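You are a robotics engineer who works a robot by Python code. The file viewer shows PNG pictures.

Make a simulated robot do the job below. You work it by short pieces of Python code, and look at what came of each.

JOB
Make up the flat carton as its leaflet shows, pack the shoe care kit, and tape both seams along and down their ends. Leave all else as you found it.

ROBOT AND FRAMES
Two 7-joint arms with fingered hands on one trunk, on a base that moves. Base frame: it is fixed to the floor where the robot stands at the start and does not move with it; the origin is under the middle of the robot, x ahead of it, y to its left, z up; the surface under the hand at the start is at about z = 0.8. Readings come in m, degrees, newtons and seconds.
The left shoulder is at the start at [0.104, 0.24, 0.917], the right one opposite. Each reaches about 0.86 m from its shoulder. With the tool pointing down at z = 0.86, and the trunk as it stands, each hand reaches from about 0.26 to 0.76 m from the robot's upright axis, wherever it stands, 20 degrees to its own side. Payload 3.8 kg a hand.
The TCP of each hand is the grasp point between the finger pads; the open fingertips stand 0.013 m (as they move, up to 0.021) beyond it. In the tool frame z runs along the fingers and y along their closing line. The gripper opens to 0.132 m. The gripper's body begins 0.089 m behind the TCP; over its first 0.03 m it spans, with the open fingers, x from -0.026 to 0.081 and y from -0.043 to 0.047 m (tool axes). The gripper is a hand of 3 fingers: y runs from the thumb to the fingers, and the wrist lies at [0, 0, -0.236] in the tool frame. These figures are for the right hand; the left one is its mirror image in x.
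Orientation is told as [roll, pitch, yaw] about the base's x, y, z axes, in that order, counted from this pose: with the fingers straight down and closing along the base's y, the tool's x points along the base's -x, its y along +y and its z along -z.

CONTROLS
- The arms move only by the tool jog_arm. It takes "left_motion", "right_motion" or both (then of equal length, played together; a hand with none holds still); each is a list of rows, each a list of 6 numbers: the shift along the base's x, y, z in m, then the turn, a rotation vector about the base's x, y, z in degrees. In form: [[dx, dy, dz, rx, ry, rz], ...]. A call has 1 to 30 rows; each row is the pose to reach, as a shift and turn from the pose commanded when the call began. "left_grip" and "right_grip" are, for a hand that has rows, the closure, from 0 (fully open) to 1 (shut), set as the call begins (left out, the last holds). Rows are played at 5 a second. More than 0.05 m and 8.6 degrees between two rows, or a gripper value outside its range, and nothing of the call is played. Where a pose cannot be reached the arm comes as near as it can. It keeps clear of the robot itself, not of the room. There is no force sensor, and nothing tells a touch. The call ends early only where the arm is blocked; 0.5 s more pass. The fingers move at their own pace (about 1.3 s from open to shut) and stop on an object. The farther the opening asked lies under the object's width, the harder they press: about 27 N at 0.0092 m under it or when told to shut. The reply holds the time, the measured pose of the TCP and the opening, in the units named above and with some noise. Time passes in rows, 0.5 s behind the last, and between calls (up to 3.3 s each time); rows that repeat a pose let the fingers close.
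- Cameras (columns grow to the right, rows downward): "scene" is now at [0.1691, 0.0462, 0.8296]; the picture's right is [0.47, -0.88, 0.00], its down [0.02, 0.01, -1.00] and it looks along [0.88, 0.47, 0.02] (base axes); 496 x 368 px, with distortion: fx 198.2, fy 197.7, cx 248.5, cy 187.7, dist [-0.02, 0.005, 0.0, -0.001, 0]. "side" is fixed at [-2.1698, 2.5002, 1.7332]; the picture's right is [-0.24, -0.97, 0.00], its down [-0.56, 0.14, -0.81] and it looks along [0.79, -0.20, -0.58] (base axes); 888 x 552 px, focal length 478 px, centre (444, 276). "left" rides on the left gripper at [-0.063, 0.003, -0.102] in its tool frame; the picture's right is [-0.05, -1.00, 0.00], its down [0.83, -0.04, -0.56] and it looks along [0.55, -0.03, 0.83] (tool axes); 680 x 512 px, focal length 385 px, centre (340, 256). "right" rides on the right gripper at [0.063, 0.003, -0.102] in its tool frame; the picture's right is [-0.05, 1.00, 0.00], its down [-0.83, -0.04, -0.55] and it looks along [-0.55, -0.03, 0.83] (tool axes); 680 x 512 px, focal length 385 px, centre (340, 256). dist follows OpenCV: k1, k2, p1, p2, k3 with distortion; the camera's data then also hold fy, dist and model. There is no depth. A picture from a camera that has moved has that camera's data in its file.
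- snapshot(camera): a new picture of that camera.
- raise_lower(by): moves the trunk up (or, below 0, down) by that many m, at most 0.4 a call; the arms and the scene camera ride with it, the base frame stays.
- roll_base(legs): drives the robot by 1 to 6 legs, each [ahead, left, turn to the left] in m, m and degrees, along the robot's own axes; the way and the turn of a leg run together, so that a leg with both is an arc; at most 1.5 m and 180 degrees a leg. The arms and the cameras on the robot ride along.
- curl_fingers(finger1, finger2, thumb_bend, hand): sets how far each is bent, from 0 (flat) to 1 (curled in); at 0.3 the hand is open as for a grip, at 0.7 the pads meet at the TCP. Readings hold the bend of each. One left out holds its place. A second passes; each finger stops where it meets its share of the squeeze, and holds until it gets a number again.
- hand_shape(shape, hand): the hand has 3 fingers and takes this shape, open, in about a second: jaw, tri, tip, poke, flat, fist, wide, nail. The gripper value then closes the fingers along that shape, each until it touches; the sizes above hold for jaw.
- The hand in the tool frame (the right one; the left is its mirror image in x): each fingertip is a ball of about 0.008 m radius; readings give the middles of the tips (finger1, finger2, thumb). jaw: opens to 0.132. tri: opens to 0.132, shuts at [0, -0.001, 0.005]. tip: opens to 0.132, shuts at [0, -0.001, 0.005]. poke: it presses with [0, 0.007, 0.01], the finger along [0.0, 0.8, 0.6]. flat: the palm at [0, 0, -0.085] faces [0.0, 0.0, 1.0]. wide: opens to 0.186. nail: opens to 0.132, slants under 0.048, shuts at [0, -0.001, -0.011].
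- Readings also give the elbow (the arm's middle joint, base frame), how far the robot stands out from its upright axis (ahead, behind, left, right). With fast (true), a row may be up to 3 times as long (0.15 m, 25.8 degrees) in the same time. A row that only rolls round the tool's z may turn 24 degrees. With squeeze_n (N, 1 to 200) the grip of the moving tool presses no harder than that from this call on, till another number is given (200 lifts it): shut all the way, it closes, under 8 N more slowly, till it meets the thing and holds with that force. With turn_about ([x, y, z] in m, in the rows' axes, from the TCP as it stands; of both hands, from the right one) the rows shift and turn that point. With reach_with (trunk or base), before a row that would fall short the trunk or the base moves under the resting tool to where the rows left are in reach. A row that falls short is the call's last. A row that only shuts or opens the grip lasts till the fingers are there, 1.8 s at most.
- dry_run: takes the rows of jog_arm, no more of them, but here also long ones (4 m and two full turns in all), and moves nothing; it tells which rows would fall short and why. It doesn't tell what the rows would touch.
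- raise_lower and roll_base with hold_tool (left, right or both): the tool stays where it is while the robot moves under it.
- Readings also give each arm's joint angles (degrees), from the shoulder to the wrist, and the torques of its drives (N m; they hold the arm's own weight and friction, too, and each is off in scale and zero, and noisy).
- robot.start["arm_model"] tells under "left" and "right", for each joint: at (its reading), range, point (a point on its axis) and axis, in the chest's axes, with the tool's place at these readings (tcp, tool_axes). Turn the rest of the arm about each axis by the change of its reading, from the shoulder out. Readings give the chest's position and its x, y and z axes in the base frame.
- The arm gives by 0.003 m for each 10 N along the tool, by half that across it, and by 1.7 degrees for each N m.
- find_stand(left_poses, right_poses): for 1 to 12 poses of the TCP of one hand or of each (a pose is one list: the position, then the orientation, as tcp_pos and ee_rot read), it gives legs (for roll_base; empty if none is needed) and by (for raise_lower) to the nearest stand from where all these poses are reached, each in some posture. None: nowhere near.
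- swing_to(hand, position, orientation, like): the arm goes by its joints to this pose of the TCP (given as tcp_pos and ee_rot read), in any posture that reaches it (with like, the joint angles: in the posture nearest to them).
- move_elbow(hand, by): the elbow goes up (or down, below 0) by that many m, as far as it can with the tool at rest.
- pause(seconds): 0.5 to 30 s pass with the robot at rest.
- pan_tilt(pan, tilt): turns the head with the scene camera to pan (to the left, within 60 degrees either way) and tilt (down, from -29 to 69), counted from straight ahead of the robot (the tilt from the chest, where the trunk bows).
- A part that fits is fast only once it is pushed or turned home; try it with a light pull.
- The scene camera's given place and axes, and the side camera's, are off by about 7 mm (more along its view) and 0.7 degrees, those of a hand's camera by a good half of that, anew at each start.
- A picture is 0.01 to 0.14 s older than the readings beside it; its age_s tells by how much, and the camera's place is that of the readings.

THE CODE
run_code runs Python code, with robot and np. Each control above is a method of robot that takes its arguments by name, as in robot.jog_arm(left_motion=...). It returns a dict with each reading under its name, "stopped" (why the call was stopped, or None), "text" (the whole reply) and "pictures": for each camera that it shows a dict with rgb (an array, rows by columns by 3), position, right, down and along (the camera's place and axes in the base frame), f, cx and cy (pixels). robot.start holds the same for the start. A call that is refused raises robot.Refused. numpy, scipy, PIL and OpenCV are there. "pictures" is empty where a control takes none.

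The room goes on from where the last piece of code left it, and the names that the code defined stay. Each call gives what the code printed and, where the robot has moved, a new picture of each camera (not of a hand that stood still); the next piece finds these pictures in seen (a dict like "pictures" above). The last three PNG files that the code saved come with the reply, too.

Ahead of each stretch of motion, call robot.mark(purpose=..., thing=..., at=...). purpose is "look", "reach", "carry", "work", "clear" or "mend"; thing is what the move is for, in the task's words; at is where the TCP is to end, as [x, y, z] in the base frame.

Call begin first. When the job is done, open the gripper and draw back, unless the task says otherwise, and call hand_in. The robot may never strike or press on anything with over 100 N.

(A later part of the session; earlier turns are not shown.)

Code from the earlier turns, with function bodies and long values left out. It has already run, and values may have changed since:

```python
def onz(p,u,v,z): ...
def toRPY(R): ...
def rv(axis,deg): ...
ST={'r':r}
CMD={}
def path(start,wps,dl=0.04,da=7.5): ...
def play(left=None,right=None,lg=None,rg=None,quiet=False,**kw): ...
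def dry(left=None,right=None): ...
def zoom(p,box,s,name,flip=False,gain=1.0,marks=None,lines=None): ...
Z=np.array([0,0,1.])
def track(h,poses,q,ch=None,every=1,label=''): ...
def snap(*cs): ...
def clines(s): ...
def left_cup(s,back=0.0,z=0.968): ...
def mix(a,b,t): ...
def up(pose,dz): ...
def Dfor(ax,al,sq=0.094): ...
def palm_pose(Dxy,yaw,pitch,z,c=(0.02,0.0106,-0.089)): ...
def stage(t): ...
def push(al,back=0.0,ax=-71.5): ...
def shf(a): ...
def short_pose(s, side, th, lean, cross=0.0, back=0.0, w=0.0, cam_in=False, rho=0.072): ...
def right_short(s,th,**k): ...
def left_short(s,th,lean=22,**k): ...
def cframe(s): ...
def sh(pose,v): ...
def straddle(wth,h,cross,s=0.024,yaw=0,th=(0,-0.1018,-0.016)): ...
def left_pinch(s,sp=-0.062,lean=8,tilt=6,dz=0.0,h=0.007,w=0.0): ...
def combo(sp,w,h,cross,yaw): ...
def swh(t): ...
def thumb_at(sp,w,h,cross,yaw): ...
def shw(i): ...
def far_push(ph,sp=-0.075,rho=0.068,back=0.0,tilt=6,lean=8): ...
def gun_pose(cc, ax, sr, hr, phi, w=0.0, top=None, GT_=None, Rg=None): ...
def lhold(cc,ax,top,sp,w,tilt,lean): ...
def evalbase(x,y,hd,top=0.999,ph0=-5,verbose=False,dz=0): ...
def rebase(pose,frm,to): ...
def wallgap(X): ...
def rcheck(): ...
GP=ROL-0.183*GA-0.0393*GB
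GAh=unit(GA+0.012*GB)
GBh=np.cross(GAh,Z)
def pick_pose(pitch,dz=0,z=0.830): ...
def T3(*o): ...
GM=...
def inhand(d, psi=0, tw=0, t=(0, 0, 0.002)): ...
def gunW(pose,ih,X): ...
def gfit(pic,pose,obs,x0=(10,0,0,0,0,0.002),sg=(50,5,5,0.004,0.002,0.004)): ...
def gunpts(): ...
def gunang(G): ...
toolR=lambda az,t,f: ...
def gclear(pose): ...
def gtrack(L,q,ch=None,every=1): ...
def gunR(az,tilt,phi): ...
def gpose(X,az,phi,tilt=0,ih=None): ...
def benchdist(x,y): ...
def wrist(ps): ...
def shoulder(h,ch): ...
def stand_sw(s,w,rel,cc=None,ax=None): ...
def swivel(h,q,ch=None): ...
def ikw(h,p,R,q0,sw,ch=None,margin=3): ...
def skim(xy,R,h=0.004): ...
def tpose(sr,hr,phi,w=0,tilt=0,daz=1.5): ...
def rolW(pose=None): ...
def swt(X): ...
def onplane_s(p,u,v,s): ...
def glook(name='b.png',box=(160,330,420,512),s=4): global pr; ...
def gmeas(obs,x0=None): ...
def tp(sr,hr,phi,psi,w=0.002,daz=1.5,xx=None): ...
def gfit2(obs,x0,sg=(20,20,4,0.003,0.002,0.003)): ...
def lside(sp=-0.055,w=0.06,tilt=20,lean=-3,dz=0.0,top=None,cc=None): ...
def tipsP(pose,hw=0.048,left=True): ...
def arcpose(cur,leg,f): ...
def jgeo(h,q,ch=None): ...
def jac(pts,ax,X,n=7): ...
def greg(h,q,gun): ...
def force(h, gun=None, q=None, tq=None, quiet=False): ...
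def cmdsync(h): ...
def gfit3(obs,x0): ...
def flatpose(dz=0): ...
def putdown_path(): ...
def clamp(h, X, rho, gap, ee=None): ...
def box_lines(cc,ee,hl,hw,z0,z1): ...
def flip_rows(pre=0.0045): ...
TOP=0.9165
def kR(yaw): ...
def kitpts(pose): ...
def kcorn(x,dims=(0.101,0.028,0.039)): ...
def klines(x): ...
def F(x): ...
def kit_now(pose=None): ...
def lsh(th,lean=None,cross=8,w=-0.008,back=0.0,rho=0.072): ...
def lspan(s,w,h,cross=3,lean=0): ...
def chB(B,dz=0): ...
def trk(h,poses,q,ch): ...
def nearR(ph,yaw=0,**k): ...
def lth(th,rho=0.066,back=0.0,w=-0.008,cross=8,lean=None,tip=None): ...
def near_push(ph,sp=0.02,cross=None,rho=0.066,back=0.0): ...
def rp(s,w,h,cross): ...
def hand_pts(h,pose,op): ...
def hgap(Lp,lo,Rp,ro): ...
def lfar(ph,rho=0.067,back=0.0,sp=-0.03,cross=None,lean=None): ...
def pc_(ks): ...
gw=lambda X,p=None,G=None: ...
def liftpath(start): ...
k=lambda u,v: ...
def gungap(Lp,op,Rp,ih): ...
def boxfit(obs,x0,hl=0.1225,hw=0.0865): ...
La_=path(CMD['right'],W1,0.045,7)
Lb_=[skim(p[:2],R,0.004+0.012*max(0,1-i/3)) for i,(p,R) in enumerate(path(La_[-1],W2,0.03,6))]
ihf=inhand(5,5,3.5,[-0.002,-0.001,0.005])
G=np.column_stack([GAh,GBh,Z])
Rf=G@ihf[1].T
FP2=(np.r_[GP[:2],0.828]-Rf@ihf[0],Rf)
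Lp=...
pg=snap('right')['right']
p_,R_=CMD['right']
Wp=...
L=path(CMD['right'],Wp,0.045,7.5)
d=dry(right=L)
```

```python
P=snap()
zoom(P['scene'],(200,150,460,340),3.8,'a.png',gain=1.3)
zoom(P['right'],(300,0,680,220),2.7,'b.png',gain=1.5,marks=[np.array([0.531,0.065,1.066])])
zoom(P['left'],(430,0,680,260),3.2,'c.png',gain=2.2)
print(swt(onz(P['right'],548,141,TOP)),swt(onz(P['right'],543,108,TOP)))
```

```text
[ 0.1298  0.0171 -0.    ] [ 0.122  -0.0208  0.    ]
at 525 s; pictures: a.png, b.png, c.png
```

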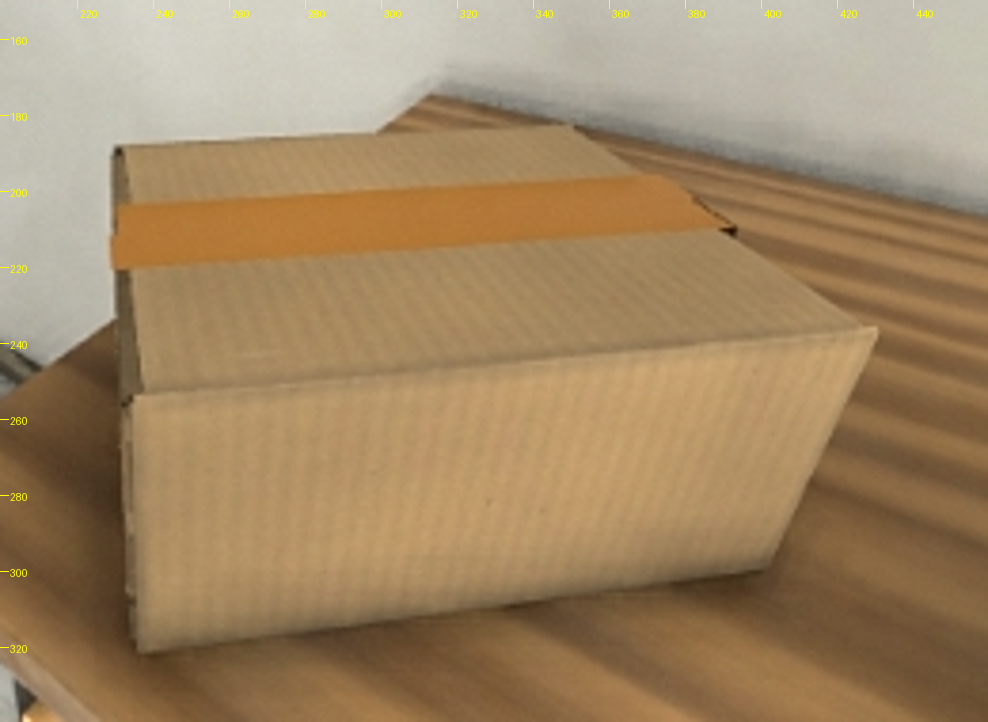

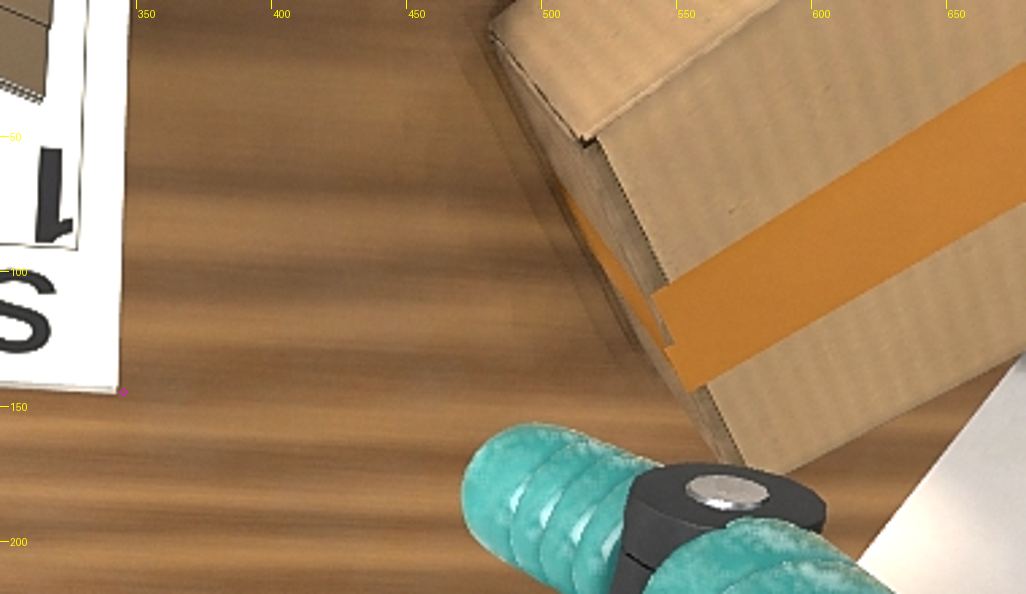

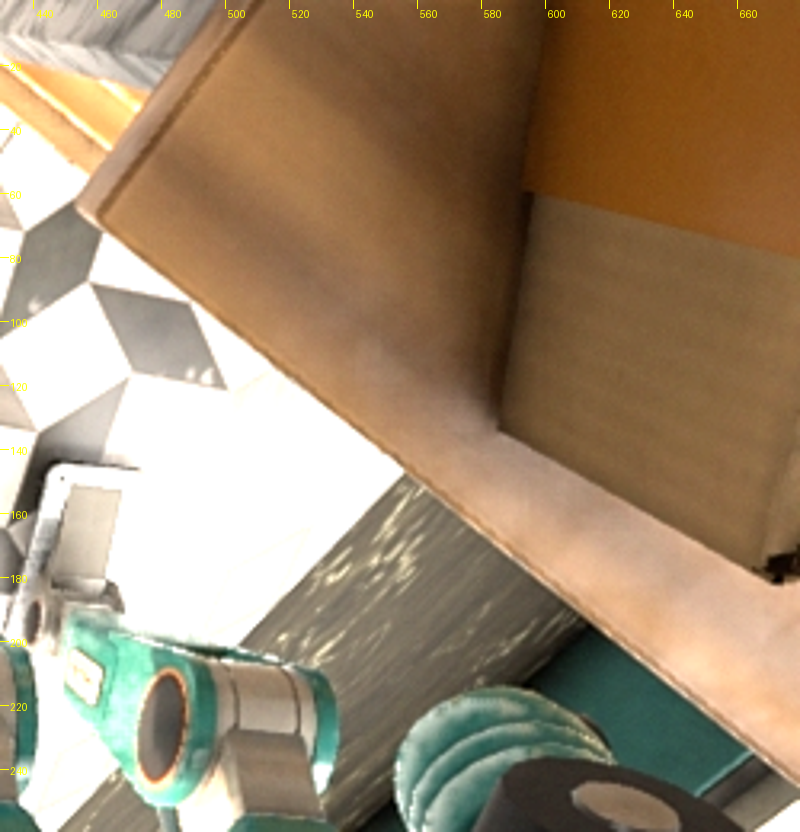

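Request:
hand_in()

```text
Handed in.
```

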